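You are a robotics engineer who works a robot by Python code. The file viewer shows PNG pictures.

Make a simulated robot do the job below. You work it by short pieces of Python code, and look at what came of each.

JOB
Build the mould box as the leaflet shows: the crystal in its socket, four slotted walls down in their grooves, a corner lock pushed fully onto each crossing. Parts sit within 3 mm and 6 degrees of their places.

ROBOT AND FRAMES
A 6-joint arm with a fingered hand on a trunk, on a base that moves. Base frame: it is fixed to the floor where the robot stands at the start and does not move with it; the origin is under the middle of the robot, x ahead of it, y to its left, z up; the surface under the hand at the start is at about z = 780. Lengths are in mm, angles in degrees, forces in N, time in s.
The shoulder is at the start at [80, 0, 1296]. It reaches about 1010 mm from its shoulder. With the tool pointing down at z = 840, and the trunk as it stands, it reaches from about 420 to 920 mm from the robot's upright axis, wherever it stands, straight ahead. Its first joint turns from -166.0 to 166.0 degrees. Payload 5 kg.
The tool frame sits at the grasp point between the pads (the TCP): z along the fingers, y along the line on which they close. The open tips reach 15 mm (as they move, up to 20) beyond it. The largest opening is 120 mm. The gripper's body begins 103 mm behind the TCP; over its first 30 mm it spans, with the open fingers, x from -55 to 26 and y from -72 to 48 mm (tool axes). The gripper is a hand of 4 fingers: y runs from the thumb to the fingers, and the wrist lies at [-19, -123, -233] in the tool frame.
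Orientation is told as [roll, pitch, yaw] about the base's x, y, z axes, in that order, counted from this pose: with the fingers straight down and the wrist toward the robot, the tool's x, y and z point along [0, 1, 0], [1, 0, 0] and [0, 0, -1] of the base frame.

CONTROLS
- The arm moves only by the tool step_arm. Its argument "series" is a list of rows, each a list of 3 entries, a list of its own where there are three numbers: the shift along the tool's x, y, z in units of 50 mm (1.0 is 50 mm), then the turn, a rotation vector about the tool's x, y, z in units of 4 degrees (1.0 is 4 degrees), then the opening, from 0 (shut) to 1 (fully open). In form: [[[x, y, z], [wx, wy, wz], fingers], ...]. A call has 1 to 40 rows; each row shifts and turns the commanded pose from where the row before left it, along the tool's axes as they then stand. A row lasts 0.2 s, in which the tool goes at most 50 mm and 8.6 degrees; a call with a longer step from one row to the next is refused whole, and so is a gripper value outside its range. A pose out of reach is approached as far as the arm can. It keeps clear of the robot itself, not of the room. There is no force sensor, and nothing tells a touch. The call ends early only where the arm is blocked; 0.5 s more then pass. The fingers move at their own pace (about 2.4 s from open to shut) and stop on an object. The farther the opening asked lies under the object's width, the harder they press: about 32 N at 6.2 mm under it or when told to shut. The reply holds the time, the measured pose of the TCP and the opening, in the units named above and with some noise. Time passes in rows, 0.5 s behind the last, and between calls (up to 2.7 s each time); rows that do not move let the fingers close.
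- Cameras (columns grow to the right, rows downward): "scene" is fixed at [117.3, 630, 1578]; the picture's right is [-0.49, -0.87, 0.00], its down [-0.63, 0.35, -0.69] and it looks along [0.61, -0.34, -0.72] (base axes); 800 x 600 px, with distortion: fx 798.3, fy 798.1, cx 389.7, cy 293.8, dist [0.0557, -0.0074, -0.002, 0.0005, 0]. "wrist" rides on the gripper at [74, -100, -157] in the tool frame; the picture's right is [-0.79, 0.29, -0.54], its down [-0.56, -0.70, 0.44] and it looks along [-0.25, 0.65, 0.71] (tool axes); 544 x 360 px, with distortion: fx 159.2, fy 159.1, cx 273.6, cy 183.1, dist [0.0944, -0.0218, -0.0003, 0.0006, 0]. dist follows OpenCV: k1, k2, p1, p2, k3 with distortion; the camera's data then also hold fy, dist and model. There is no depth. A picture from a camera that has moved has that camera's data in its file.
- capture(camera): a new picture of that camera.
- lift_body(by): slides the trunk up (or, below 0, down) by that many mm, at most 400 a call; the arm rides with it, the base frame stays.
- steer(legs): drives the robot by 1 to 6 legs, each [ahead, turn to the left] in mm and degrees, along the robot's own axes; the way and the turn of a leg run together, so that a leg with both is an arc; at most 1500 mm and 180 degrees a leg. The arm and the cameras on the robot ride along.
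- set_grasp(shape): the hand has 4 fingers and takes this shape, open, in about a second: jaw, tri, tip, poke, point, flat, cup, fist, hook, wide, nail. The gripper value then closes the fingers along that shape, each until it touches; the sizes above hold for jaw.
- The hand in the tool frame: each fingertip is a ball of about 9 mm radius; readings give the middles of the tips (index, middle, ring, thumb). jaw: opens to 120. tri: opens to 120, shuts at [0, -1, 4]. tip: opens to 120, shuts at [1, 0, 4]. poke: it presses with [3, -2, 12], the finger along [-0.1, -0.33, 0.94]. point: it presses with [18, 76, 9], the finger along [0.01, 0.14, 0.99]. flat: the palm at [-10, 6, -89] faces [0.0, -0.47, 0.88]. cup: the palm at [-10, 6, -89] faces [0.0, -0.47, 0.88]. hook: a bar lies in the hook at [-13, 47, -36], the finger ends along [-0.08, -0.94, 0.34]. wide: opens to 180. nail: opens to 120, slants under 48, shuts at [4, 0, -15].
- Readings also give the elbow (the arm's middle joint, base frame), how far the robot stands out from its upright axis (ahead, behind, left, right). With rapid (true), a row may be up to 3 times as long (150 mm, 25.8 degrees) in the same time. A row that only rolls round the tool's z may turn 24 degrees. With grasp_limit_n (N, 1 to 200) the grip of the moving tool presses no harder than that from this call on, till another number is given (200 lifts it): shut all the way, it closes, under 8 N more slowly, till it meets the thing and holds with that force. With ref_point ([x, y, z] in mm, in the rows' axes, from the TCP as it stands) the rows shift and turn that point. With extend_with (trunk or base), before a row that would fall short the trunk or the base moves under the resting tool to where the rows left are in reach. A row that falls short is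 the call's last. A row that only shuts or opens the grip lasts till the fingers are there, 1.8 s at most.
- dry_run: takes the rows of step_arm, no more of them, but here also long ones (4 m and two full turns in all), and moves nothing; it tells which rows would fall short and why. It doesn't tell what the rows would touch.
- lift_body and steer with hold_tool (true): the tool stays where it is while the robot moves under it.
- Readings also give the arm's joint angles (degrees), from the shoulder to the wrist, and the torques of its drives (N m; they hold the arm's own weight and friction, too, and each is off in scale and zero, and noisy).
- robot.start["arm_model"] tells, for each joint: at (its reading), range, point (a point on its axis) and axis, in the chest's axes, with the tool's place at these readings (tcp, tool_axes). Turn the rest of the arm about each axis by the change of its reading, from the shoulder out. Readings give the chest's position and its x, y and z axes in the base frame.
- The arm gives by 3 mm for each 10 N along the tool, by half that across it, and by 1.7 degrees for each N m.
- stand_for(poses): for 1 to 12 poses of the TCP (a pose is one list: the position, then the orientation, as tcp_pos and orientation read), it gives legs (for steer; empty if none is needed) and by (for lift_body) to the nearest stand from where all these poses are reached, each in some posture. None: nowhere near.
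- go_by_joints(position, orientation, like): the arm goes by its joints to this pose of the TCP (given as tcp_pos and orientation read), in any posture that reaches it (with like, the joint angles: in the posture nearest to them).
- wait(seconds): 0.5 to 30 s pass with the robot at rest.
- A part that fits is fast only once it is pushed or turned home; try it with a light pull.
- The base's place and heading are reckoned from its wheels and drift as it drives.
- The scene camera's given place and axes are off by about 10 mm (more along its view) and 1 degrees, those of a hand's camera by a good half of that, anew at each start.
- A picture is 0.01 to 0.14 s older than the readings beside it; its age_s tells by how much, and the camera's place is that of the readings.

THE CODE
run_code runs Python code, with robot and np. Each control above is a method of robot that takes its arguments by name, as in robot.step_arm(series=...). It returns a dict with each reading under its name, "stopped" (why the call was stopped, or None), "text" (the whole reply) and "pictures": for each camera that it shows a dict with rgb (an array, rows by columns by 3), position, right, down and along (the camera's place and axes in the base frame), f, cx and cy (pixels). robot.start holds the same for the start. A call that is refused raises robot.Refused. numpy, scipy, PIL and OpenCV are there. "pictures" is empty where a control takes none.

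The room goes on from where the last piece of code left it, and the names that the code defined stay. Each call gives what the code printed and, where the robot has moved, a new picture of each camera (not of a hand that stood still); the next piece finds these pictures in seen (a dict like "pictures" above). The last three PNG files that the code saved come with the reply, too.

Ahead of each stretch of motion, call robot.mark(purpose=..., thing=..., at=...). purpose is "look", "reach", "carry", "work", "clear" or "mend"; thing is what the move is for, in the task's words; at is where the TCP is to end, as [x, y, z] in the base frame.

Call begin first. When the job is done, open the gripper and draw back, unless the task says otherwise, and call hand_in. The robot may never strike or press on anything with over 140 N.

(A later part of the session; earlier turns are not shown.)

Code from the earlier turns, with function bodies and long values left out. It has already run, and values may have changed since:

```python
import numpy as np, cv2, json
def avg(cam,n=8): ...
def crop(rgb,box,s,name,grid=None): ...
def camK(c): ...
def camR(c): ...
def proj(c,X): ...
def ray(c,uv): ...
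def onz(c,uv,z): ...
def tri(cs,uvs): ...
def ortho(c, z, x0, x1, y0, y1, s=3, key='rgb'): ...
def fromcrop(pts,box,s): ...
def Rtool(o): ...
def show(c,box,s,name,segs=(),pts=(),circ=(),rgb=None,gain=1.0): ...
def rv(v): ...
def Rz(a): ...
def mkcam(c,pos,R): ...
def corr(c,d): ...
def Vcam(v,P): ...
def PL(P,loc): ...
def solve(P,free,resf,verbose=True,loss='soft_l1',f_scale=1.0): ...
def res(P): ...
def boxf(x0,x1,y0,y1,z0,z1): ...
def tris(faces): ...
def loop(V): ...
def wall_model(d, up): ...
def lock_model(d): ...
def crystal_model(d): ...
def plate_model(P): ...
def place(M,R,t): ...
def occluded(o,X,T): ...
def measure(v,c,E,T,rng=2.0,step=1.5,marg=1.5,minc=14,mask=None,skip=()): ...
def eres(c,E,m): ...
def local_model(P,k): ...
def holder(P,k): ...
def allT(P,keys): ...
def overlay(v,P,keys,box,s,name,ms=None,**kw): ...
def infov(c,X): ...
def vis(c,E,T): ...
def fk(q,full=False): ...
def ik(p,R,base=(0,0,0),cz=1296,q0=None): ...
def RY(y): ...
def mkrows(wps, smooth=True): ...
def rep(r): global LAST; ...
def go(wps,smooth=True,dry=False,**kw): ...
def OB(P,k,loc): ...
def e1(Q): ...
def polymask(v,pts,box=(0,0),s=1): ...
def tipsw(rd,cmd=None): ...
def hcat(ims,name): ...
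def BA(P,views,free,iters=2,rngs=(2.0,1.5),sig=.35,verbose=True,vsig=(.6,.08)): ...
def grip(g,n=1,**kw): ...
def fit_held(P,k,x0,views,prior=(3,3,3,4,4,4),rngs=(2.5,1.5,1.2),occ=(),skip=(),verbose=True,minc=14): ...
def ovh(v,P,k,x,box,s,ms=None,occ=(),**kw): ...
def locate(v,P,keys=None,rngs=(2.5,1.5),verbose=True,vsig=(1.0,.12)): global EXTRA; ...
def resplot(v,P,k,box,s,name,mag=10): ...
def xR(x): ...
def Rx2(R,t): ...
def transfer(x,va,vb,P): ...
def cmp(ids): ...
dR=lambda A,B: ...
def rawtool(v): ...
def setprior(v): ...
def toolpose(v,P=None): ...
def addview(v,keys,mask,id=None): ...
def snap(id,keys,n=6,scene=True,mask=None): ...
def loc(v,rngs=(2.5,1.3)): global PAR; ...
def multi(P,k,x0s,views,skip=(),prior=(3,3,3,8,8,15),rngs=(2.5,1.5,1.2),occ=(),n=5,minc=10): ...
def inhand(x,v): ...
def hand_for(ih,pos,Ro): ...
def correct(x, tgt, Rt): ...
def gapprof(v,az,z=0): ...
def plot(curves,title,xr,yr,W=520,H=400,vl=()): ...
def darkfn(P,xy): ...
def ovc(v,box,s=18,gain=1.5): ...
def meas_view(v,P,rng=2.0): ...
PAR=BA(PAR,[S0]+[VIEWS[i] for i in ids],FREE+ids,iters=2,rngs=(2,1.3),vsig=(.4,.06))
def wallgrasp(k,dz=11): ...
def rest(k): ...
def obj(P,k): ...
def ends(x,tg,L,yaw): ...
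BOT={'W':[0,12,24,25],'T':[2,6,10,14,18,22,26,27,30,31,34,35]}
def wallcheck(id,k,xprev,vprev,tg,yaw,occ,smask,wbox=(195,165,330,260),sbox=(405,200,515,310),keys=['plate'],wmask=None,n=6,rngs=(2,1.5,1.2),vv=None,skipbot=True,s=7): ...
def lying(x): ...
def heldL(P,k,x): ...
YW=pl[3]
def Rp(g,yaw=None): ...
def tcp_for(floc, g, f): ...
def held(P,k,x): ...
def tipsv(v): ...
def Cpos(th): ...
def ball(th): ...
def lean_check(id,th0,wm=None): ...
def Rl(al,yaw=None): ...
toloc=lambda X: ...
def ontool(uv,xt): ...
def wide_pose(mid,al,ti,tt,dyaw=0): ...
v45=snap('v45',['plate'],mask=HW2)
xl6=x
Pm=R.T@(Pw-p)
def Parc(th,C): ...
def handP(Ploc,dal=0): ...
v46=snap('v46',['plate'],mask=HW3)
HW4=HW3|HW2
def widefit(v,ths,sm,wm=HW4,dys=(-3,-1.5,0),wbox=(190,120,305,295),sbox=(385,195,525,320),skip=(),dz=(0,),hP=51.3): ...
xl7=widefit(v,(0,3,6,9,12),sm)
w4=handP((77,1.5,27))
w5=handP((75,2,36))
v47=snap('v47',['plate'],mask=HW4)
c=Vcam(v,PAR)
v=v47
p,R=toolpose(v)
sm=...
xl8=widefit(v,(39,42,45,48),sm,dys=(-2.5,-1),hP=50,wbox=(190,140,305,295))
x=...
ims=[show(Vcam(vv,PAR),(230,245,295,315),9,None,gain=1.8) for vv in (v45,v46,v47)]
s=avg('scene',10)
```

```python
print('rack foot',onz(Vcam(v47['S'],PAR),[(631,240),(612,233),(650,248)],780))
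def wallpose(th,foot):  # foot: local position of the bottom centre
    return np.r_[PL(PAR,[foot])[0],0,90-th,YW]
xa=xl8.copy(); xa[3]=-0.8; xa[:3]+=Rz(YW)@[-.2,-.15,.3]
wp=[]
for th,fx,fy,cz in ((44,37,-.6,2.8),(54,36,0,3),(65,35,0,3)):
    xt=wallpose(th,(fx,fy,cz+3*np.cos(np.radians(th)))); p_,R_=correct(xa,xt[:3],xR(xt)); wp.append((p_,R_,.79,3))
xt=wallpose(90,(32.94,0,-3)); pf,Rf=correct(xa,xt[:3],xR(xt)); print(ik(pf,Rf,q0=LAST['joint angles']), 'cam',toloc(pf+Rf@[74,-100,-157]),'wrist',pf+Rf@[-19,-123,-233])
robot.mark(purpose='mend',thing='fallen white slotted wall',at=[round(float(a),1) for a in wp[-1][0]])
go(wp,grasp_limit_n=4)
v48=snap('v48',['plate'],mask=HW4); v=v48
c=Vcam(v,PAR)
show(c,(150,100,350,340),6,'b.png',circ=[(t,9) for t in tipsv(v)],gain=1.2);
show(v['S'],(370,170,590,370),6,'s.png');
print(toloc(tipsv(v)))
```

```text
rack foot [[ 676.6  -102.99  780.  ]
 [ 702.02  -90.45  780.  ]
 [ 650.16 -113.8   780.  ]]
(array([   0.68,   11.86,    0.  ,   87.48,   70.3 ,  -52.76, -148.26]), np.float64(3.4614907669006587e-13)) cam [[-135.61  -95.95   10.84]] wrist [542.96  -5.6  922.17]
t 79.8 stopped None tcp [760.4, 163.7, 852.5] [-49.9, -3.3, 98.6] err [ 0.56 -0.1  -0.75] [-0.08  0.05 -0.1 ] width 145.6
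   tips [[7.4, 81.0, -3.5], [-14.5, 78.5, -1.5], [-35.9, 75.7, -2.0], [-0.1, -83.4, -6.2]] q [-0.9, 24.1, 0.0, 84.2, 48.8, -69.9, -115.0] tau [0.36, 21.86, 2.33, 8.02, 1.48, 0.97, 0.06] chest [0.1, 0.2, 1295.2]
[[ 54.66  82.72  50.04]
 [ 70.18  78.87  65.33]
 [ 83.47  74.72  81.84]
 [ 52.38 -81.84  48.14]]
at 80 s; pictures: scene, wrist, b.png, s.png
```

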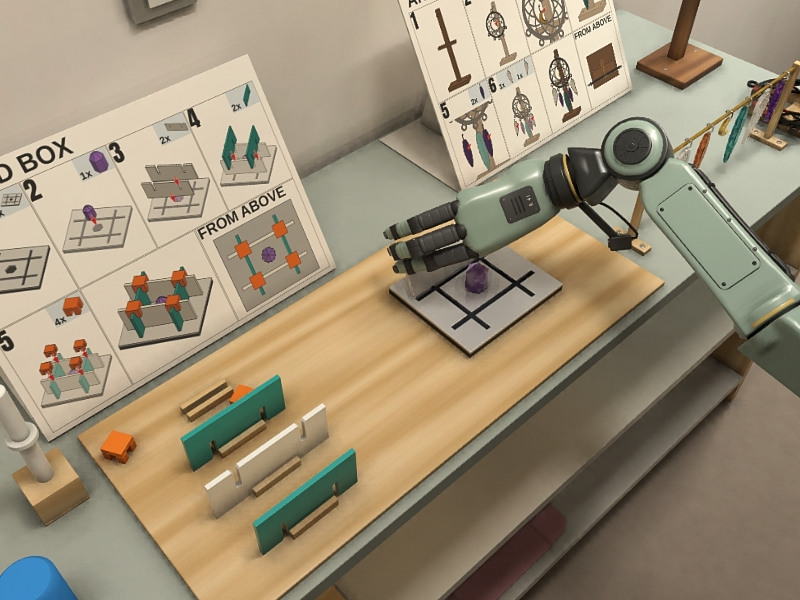

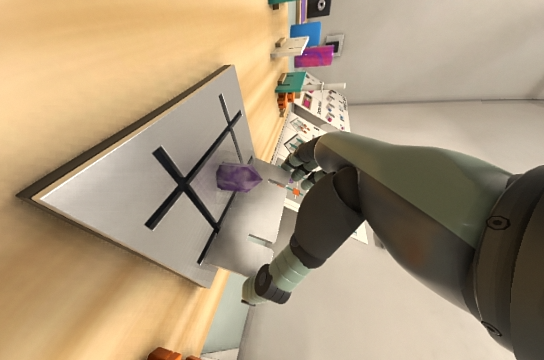

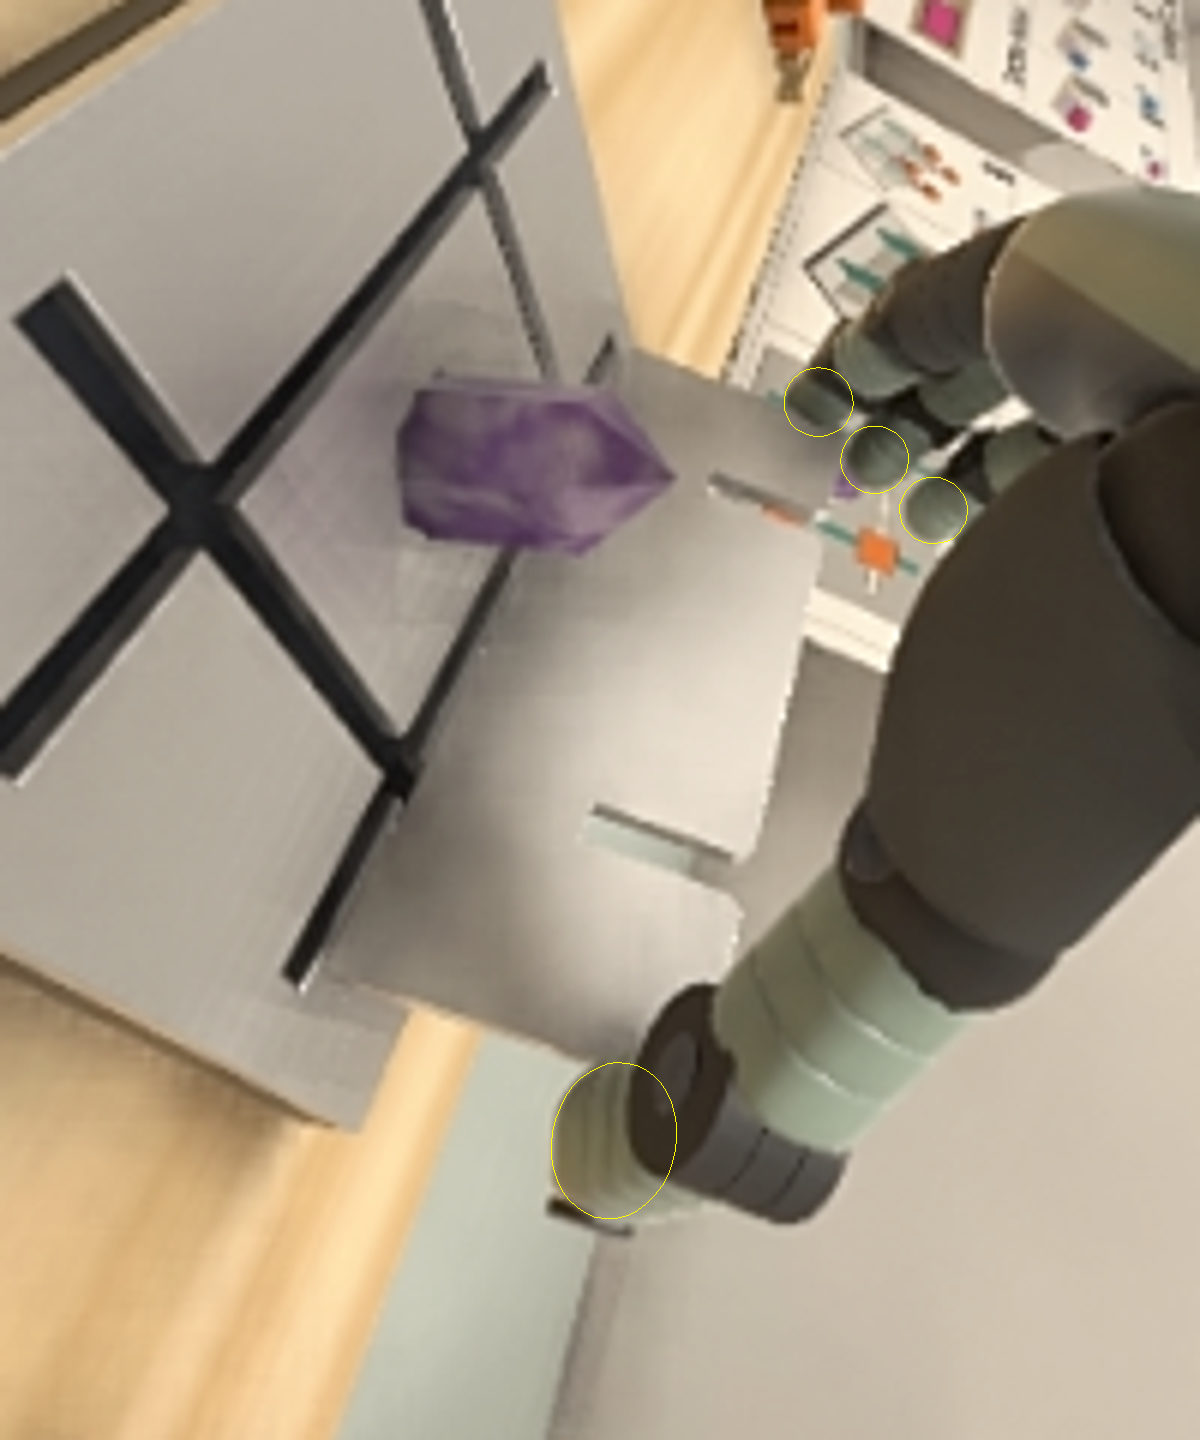

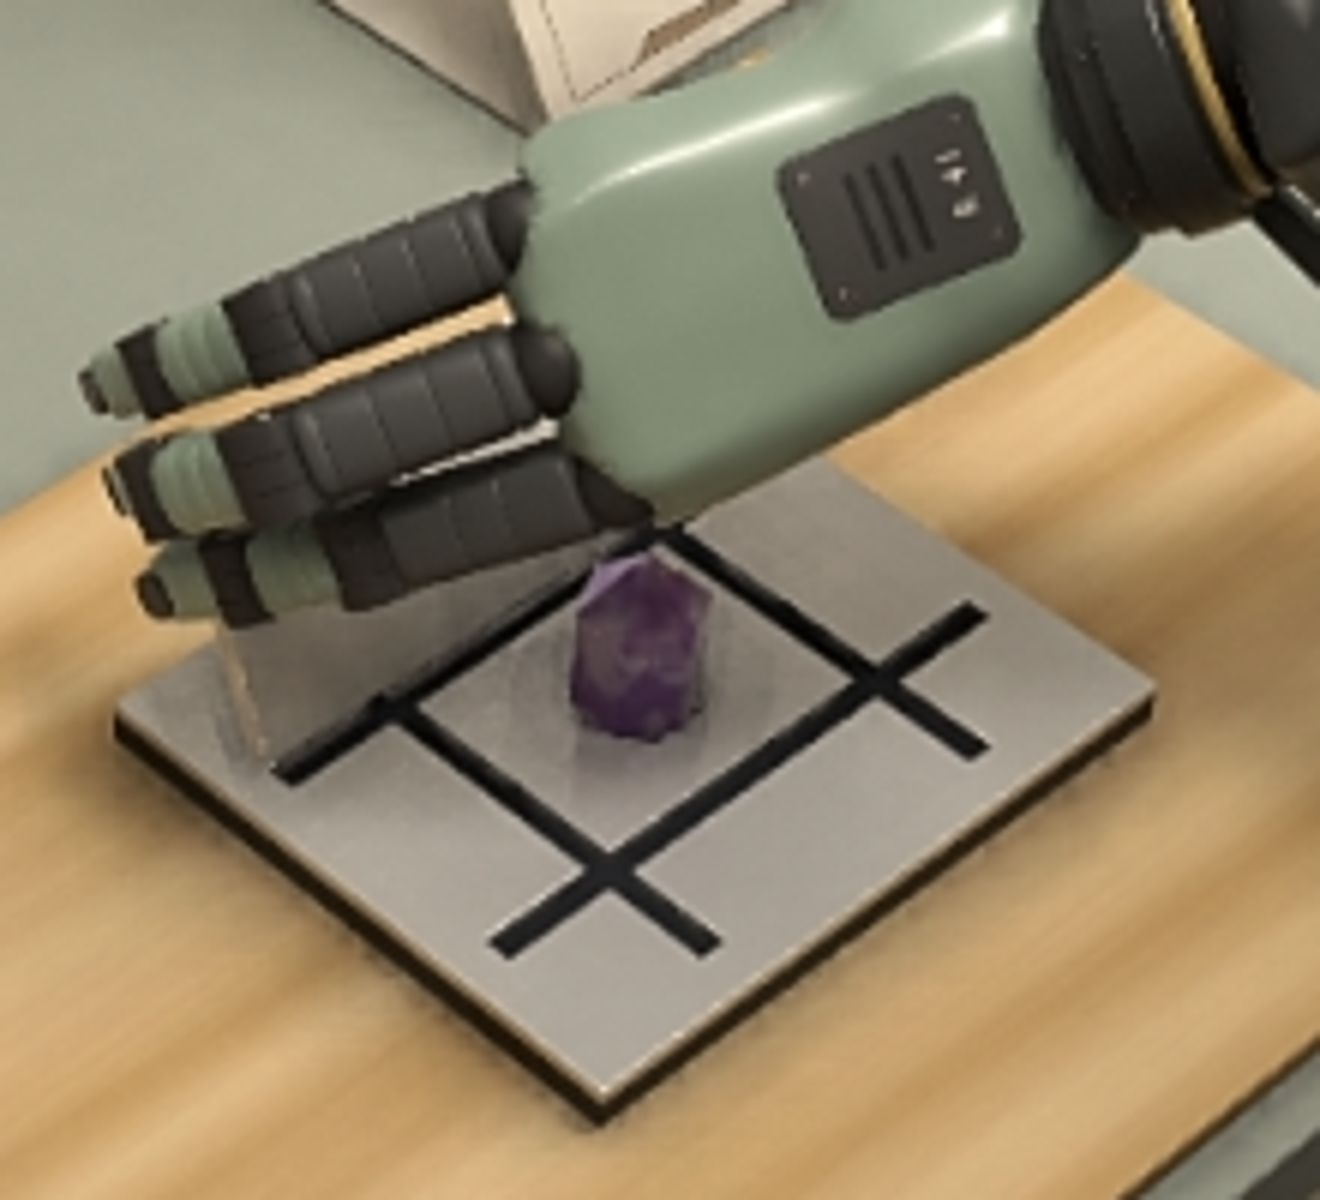

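```python
v=v48
PAR['@W1']=transfer(xl8,v47,v,PAR); v['occ']=['plate','CS','@W1']; loc(v)
sm=polymask(v['S'],[(70,370),(230,280),(510,160),(530,110),(800,0),(1319,0),(1319,310),(1140,270),(680,545),(620,545),(380,620),(220,635),(130,620),(95,500)],(370,170),6)
x0=transfer(xl8,v47,v,PAR); print('carried',toloc(x0[:3]),90-x0[4],x0[3],x0[5]-YW)
x,ms=fit_held(PAR,'W1',x0,[(v,HW4),(v['S'],sm)],prior=(3,3,3,1,4,1),occ=['CS'],minc=8,rngs=(2,1.5,1.2))
xl9=x; PAR['@W1']=x
print(toloc(x[:3]),90-x[4],x[3],x[5]-YW,'tips',((tipsv(v)-x[:3])@xR(x))[[0,1,3]].round(1).tolist())
hcat([ovh(v,PAR,'W1',x,(190,140,305,295),7,ms[0],occ=['CS']),ovh(v['S'],PAR,'W1',x,(385,215,505,320),7,ms[1],occ=['CS'])],'a.png')
p,R=toolpose(v); cs=Vcam(v['S'],PAR); cam=Vcam(v,PAR)['position']; print('cam',toloc(cam))
show(cs,(570,180,670,280),10,'b.png',circ=[(cam,10),(cam,20)],gain=1.6);
```

```text
v48 [-0.12 -0.28 -0.26 -0.04  0.13 -0.03] +- [0.14 0.09 0.06 0.03 0.04 0.03]
rms 0.49365858058778866 754
v48 {'plate': (748, 0.39)}
tool-cmd [ 0.47  0.1  -0.44] [-0.03 -0.06 -0.07]
carried [[35.76  0.55  3.35]] 65.1102420789341 0.43066072568707875 -0.11021140499349436
x [734.97 158.42 807.22   0.36  23.23   8.05] +- [0.21 0.12 0.13 0.1  0.34 0.14]
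rms 0.6579338543057226 475
[(375, 0.42), (94, 0.71)]
[[33.43  0.65  3.63]] 66.77481038299874 0.3644657705136051 -2.3539156569755733 tips [[-2.2, 83.2, 49.5], [6.1, 80.1, 69.8], [2.5, -81.4, 50.4]]
cam [[-113.7  -103.16   88.16]]
at 80 s; pictures: a.png, b.png
```

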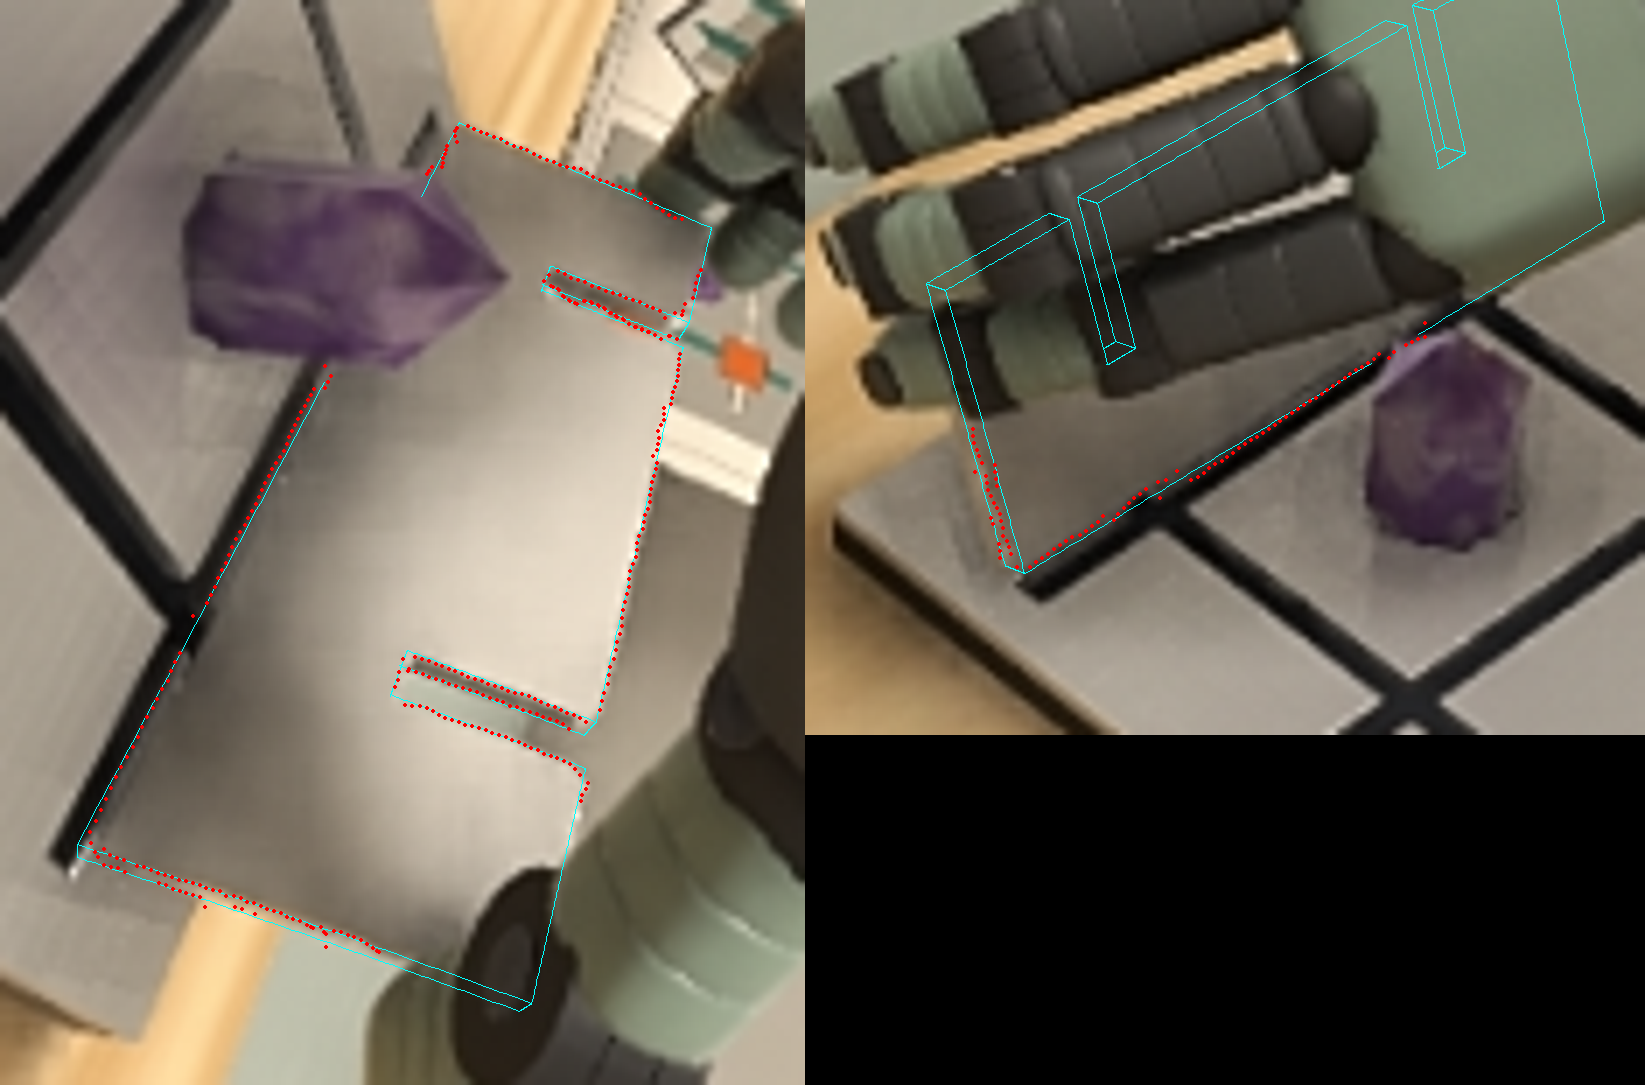

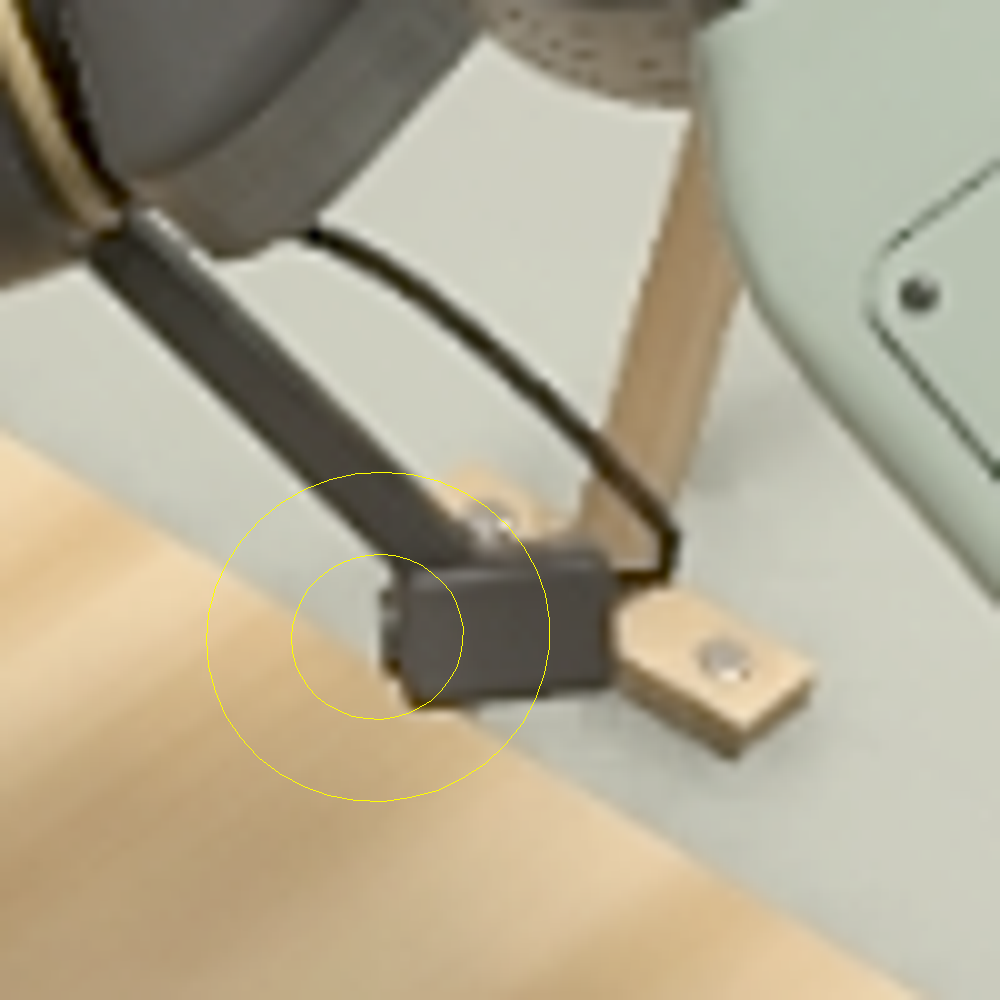

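```python
def botidx(k,x):
    E=held(PAR,k,x)[0]; return tuple(i for i,e in enumerate(E) if all(abs(((np.array(q)-x[:3])@xR(x))[2])<.01 for q in e[:2]))
BL=botidx('W1',x0); print(BL,BOT['W'])
for vv,xx,smm in ((v48,x0,sm),):
    x,ms=fit_held(PAR,'W1',xx,[(vv,HW4),(vv['S'],smm)],prior=(2,2,2,.7,3,.7),occ=['CS'],minc=8,rngs=(1.6,1.3,1.1),skip=BL)
    print(toloc(x[:3]),90-x[4],x[3],x[5]-YW,'tips',((tipsv(vv)-x[:3])@xR(x))[[0,1,3]].round(1).tolist())
xl9=x; PAR['@W1']=x
hcat([ovh(v,PAR,'W1',x,(190,140,305,295),7,ms[0],occ=['CS']),ovh(v['S'],PAR,'W1',x,(385,215,505,320),7,ms[1],occ=['CS'])],'a.png')
hcat([show(Vcam(vv,PAR),(190,140,305,295),7,None,gain=1.4) for vv in (v47,v48)],'b.png')
```

```text
() [0, 12, 24, 25]
x [738.74 160.26 806.42   0.37  22.63  10.12] +- [0.19 0.11 0.13 0.1  0.34 0.14]
rms 0.49371985279464586 472
[(367, 0.37), (99, 0.29)]
[[37.47  1.78  2.83]] 67.37195174542694 0.37374163361181195 -0.28728124931415167 tips [[-3.0, 81.3, 49.9], [5.4, 77.7, 70.0], [-3.8, -83.2, 48.4]]
at 80 s; pictures: a.png, b.png
```

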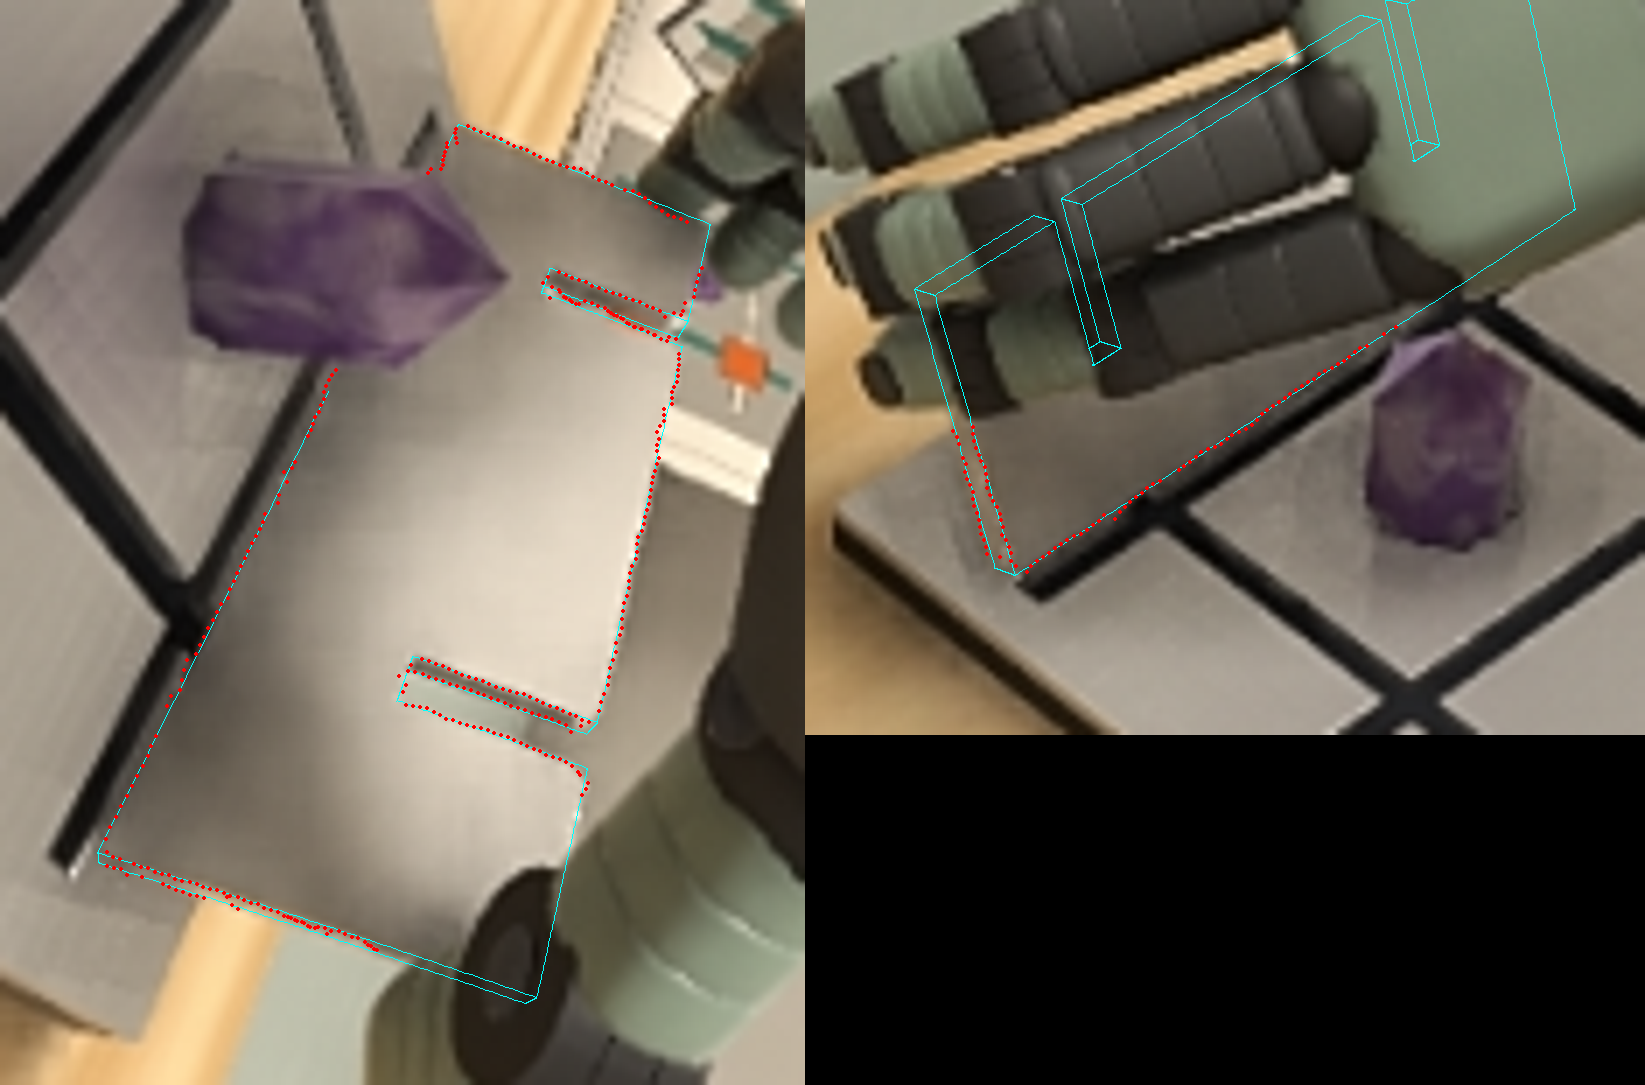

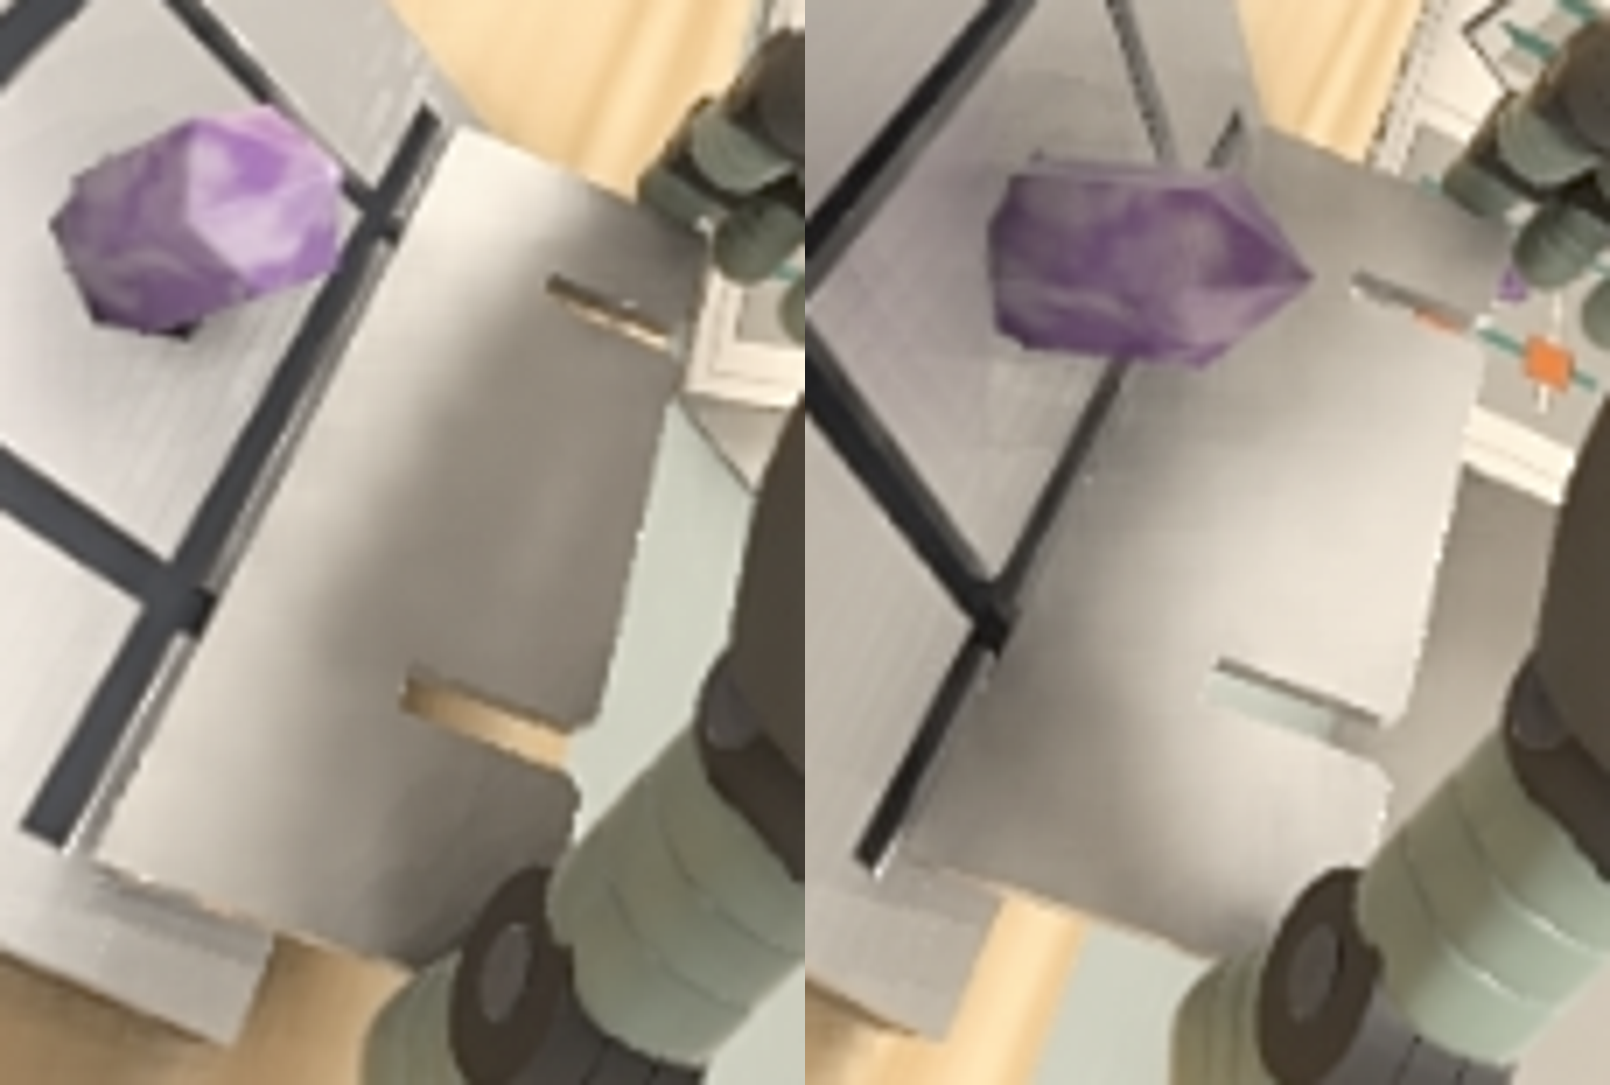

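```python
def poseC(th,cx,cy,cz,rx=0):
    x=np.r_[0,0,0,rx,90-th,YW]; x[:3]=PL(PAR,[(cx,cy,cz)])[0]-xR(x)@[3,0,0]; return x
wp=[]
for th,cx,cy,cz,n in ((73,37.5,.7,2.2,2),(80,35.3,0,1.8,3)):
    xt=poseC(th,cx,cy,cz); wp.append((*correct(xl9,xt[:3],xR(xt)),.79,n))
robot.mark(purpose='mend',thing='fallen white slotted wall',at=[round(float(a),1) for a in wp[-1][0]])
go(wp)
v49=snap('v49',['plate'],mask=HW4,n=8); v=v49
PAR['@W1']=transfer(xl9,v48,v,PAR); v['occ']=['plate','CS','@W1']; loc(v)
x0=transfer(xl9,v48,v,PAR); print('carried',toloc(x0[:3]),90-x0[4],x0[3],x0[5]-YW)
c=Vcam(v,PAR)
overlay(v,PAR,['plate'],(20,40,320,310),5,'b.png',gain=1.3)
show(v['S'],(380,190,640,370),6,'s.png');
```

```text
t 81.5 stopped None tcp [745.5, 160.1, 855.1] [-62.6, -2.8, 99.8] err [ 1.04  0.49 -1.19] [-0.42 -0.05  0.05] width 144.8
   tips [[7.4, 81.0, -3.5], [-14.5, 78.5, -1.5], [-35.9, 75.7, -2.0], [-0.1, -83.4, -6.2]] q [0.2, 16.8, 0.0, 89.2, 56.5, -61.6, -128.7] tau [0.25, 20.09, 2.57, 7.79, 1.63, 1.06, 0.11] chest [-0.0, 0.2, 1295.2]
v49 [-0.03 -0.08  0.28 -0.13  0.09  0.02] +- [0.13 0.1  0.1  0.04 0.04 0.03]
rms 0.4432000607194737 663
v49 {'plate': (657, 0.32)}
tool-cmd [ 1.07 -0.13 -0.37] [-0.24 -0.13 -0.03]
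carried [[32.85 -0.55  2.28]] 80.0322952970614 -0.23692868646792065 0.02234448494632879
at 81 s; pictures: scene, wrist, b.png, s.png
```

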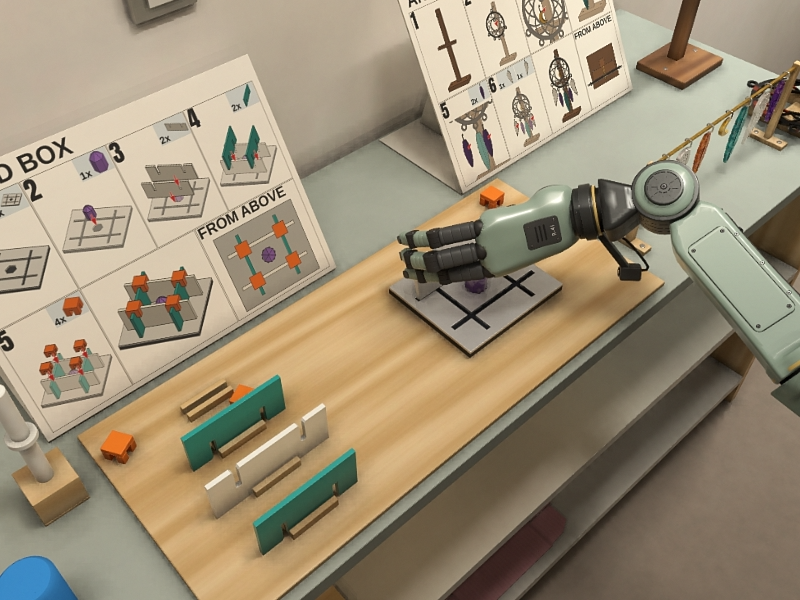

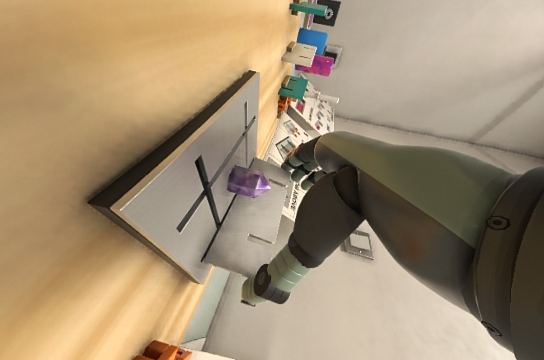

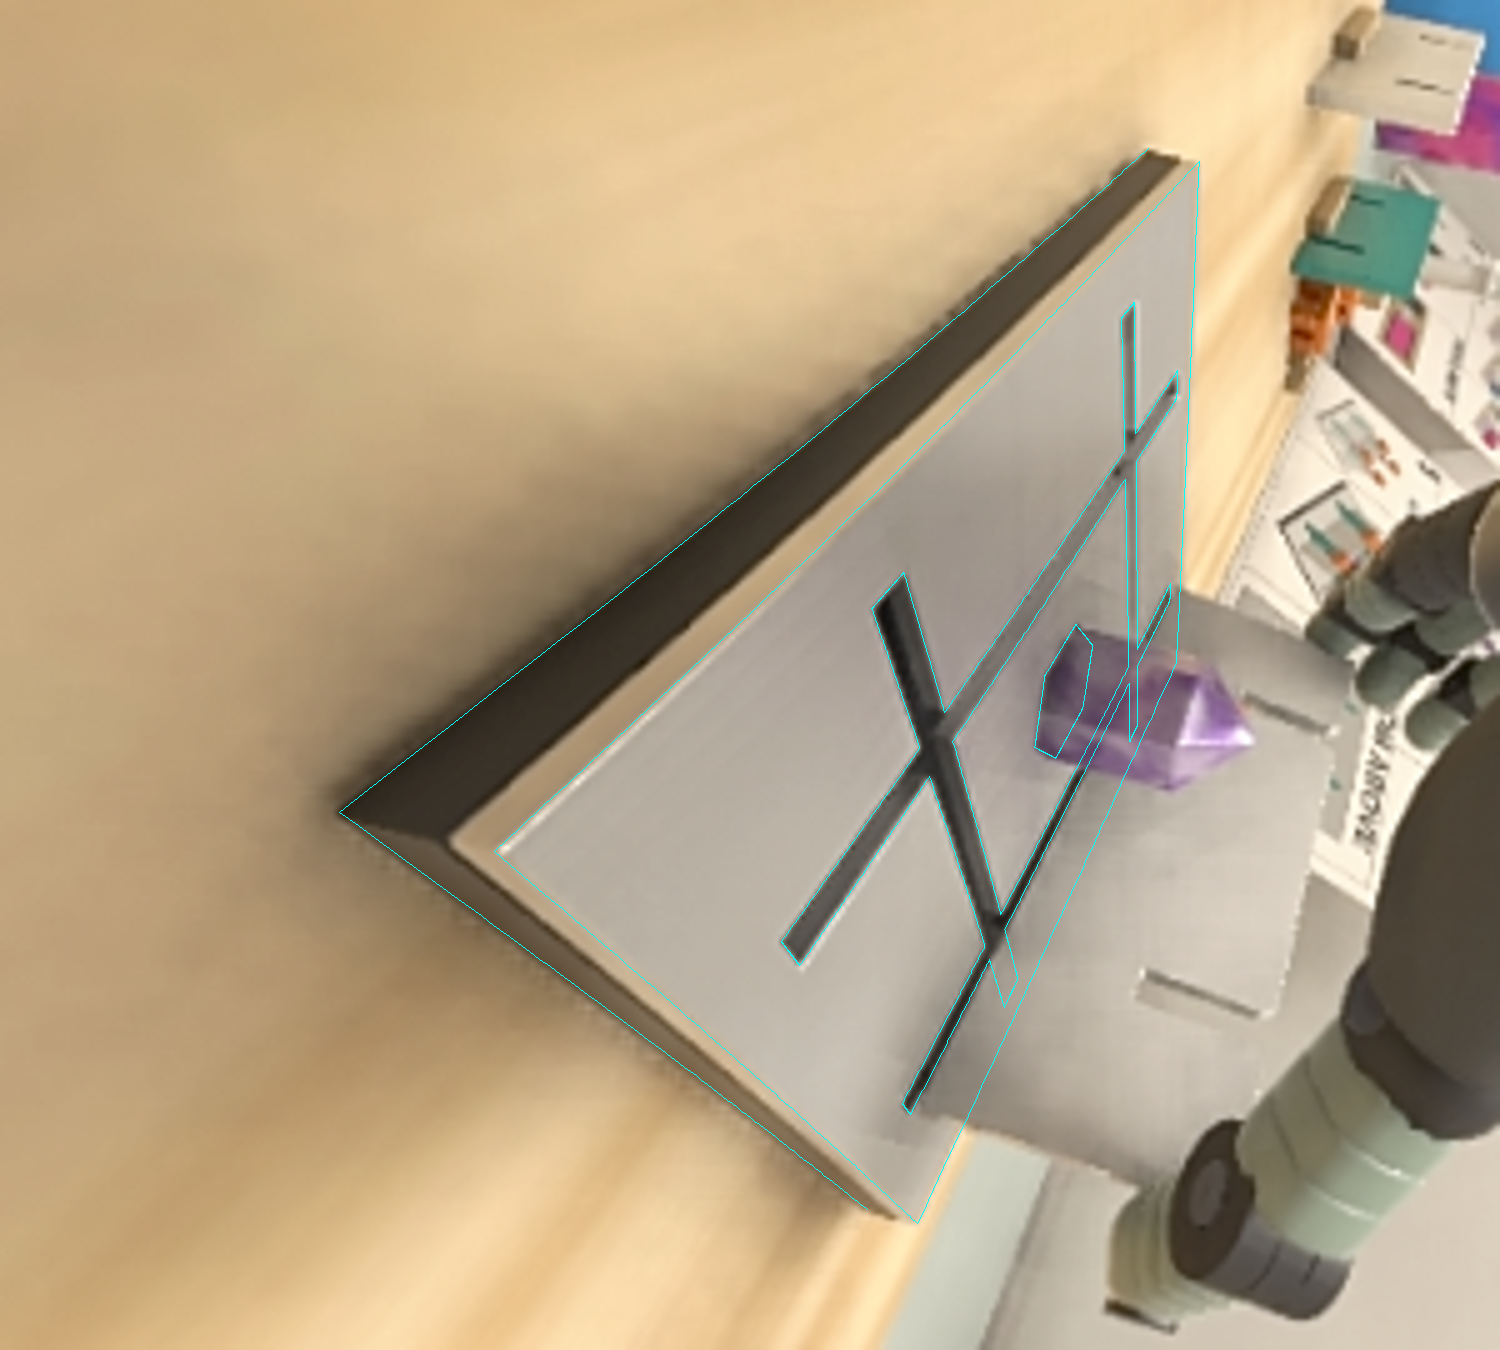

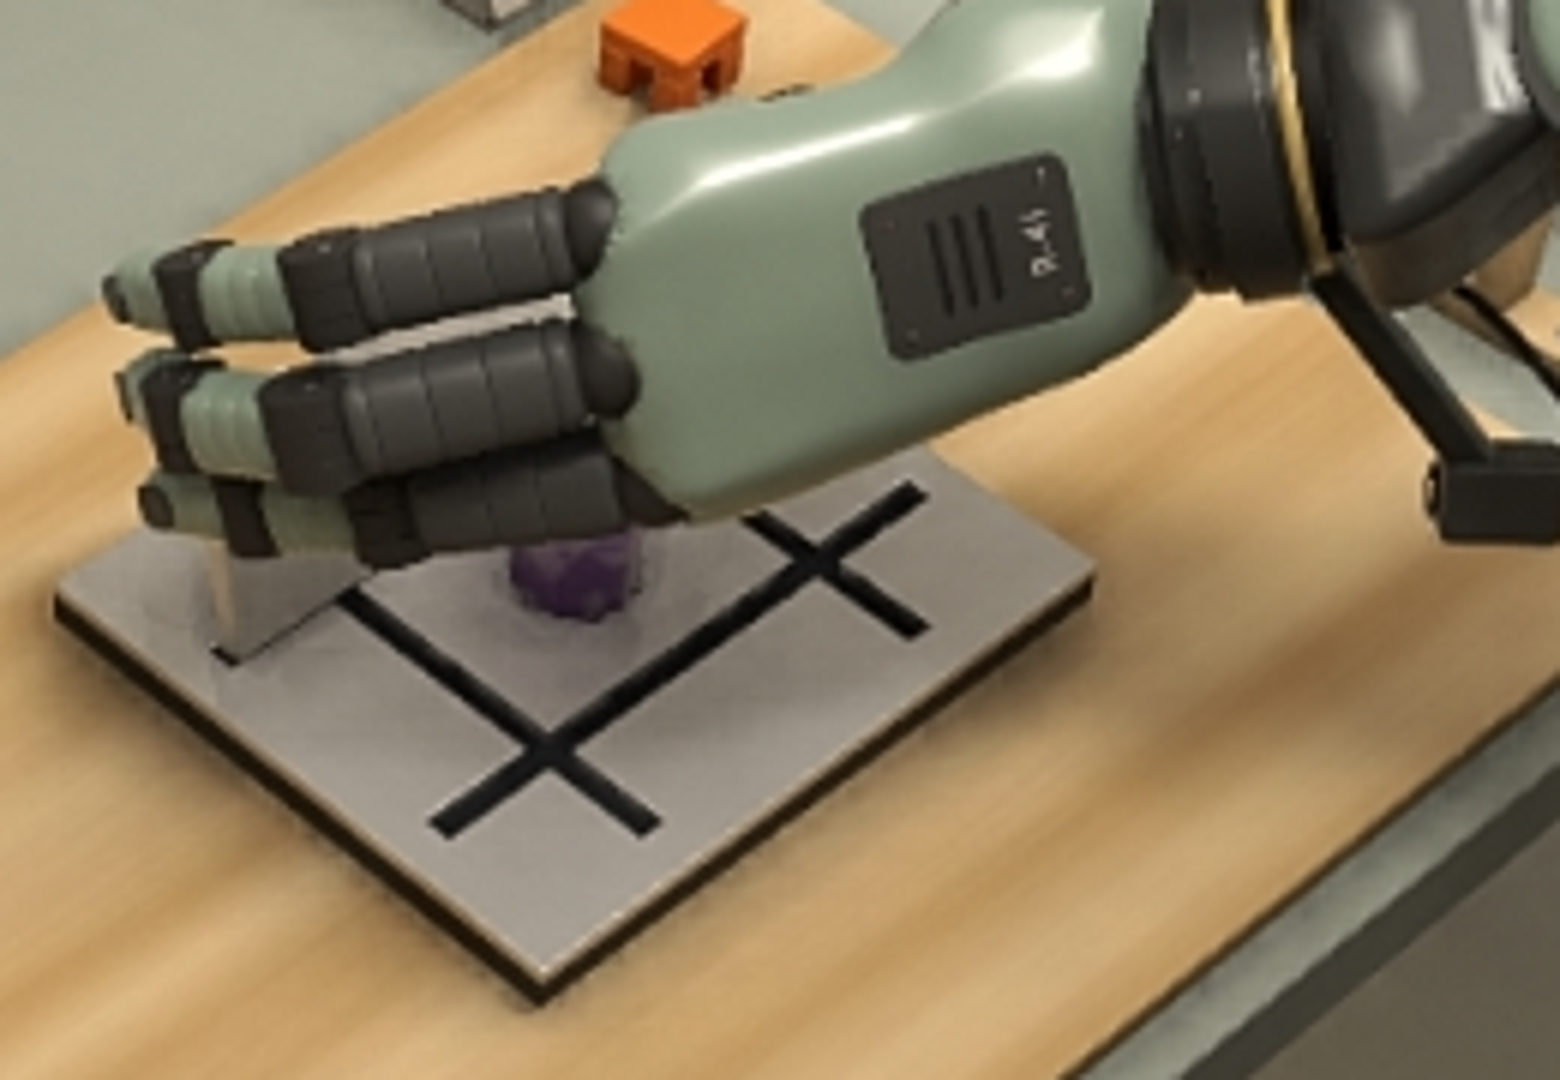

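```python
sm49=polymask(v['S'],[(90,270),(300,220),(600,150),(640,100),(950,0),(1559,0),(1559,560),(1430,560),(1300,320),(1190,310),(700,530),(430,570),(370,585),(230,565),(200,545),(130,530),(105,400)],(380,190),6)
print(BOT, botidx('W1',x0))
x,ms=fit_held(PAR,'W1',x0,[(v,HW4),(v['S'],sm49)],prior=(1.5,1.5,1.5,.5,2,.5),occ=['CS'],minc=8,rngs=(1.6,1.3,1.1),skip=BOT['W'])
print(toloc(x[:3]),90-x[4],x[3],x[5]-YW,'tips',((tipsv(v)-x[:3])@xR(x))[[0,1,3]].round(1).tolist())
xl10=x; PAR['@W1']=x
def corners(x,L=149.7): return toloc(x[:3]+np.array([[a,b*L/2,0] for b in (1,-1) for a in (-3,3)])@xR(x).T)
print(corners(x))
hcat([ovh(v,PAR,'W1',x,(190,140,305,295),7,ms[0],occ=['CS'],gain=1.3),ovh(v['S'],PAR,'W1',x,(400,270,450,315),18,ms[1],occ=['CS'],gain=1.3)],'a.png')
hcat([show(Vcam(v,PAR),(190,235,235,280),18,None,gain=1.3),show(v['S'],(400,270,450,315),18,None,gain=1.3)],'b.png')
```

```text
{'W': [0, 12, 24, 25], 'T': [2, 6, 10, 14, 18, 22, 26, 27, 30, 31, 34, 35]} (0, 12, 24, 25)
x [733.51 156.72 805.91  -0.25  10.83  10.58] +- [0.34 0.16 0.12 0.15 0.46 0.22]
rms 0.5279931183958074 321
[(288, 0.4), (27, 0.31)]
[[31.69 -0.76  2.32]] 79.16872360246289 -0.24513493309571788 0.1788016815742317 tips [[-2.4, 81.5, 50.0], [5.7, 77.8, 70.3], [-3.6, -83.1, 48.5]]
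[[ 28.48  74.08   2.57]
 [ 34.37  74.1    1.44]
 [ 29.   -75.61   3.2 ]
 [ 34.9  -75.6    2.07]]
at 81 s; pictures: a.png, b.png
```

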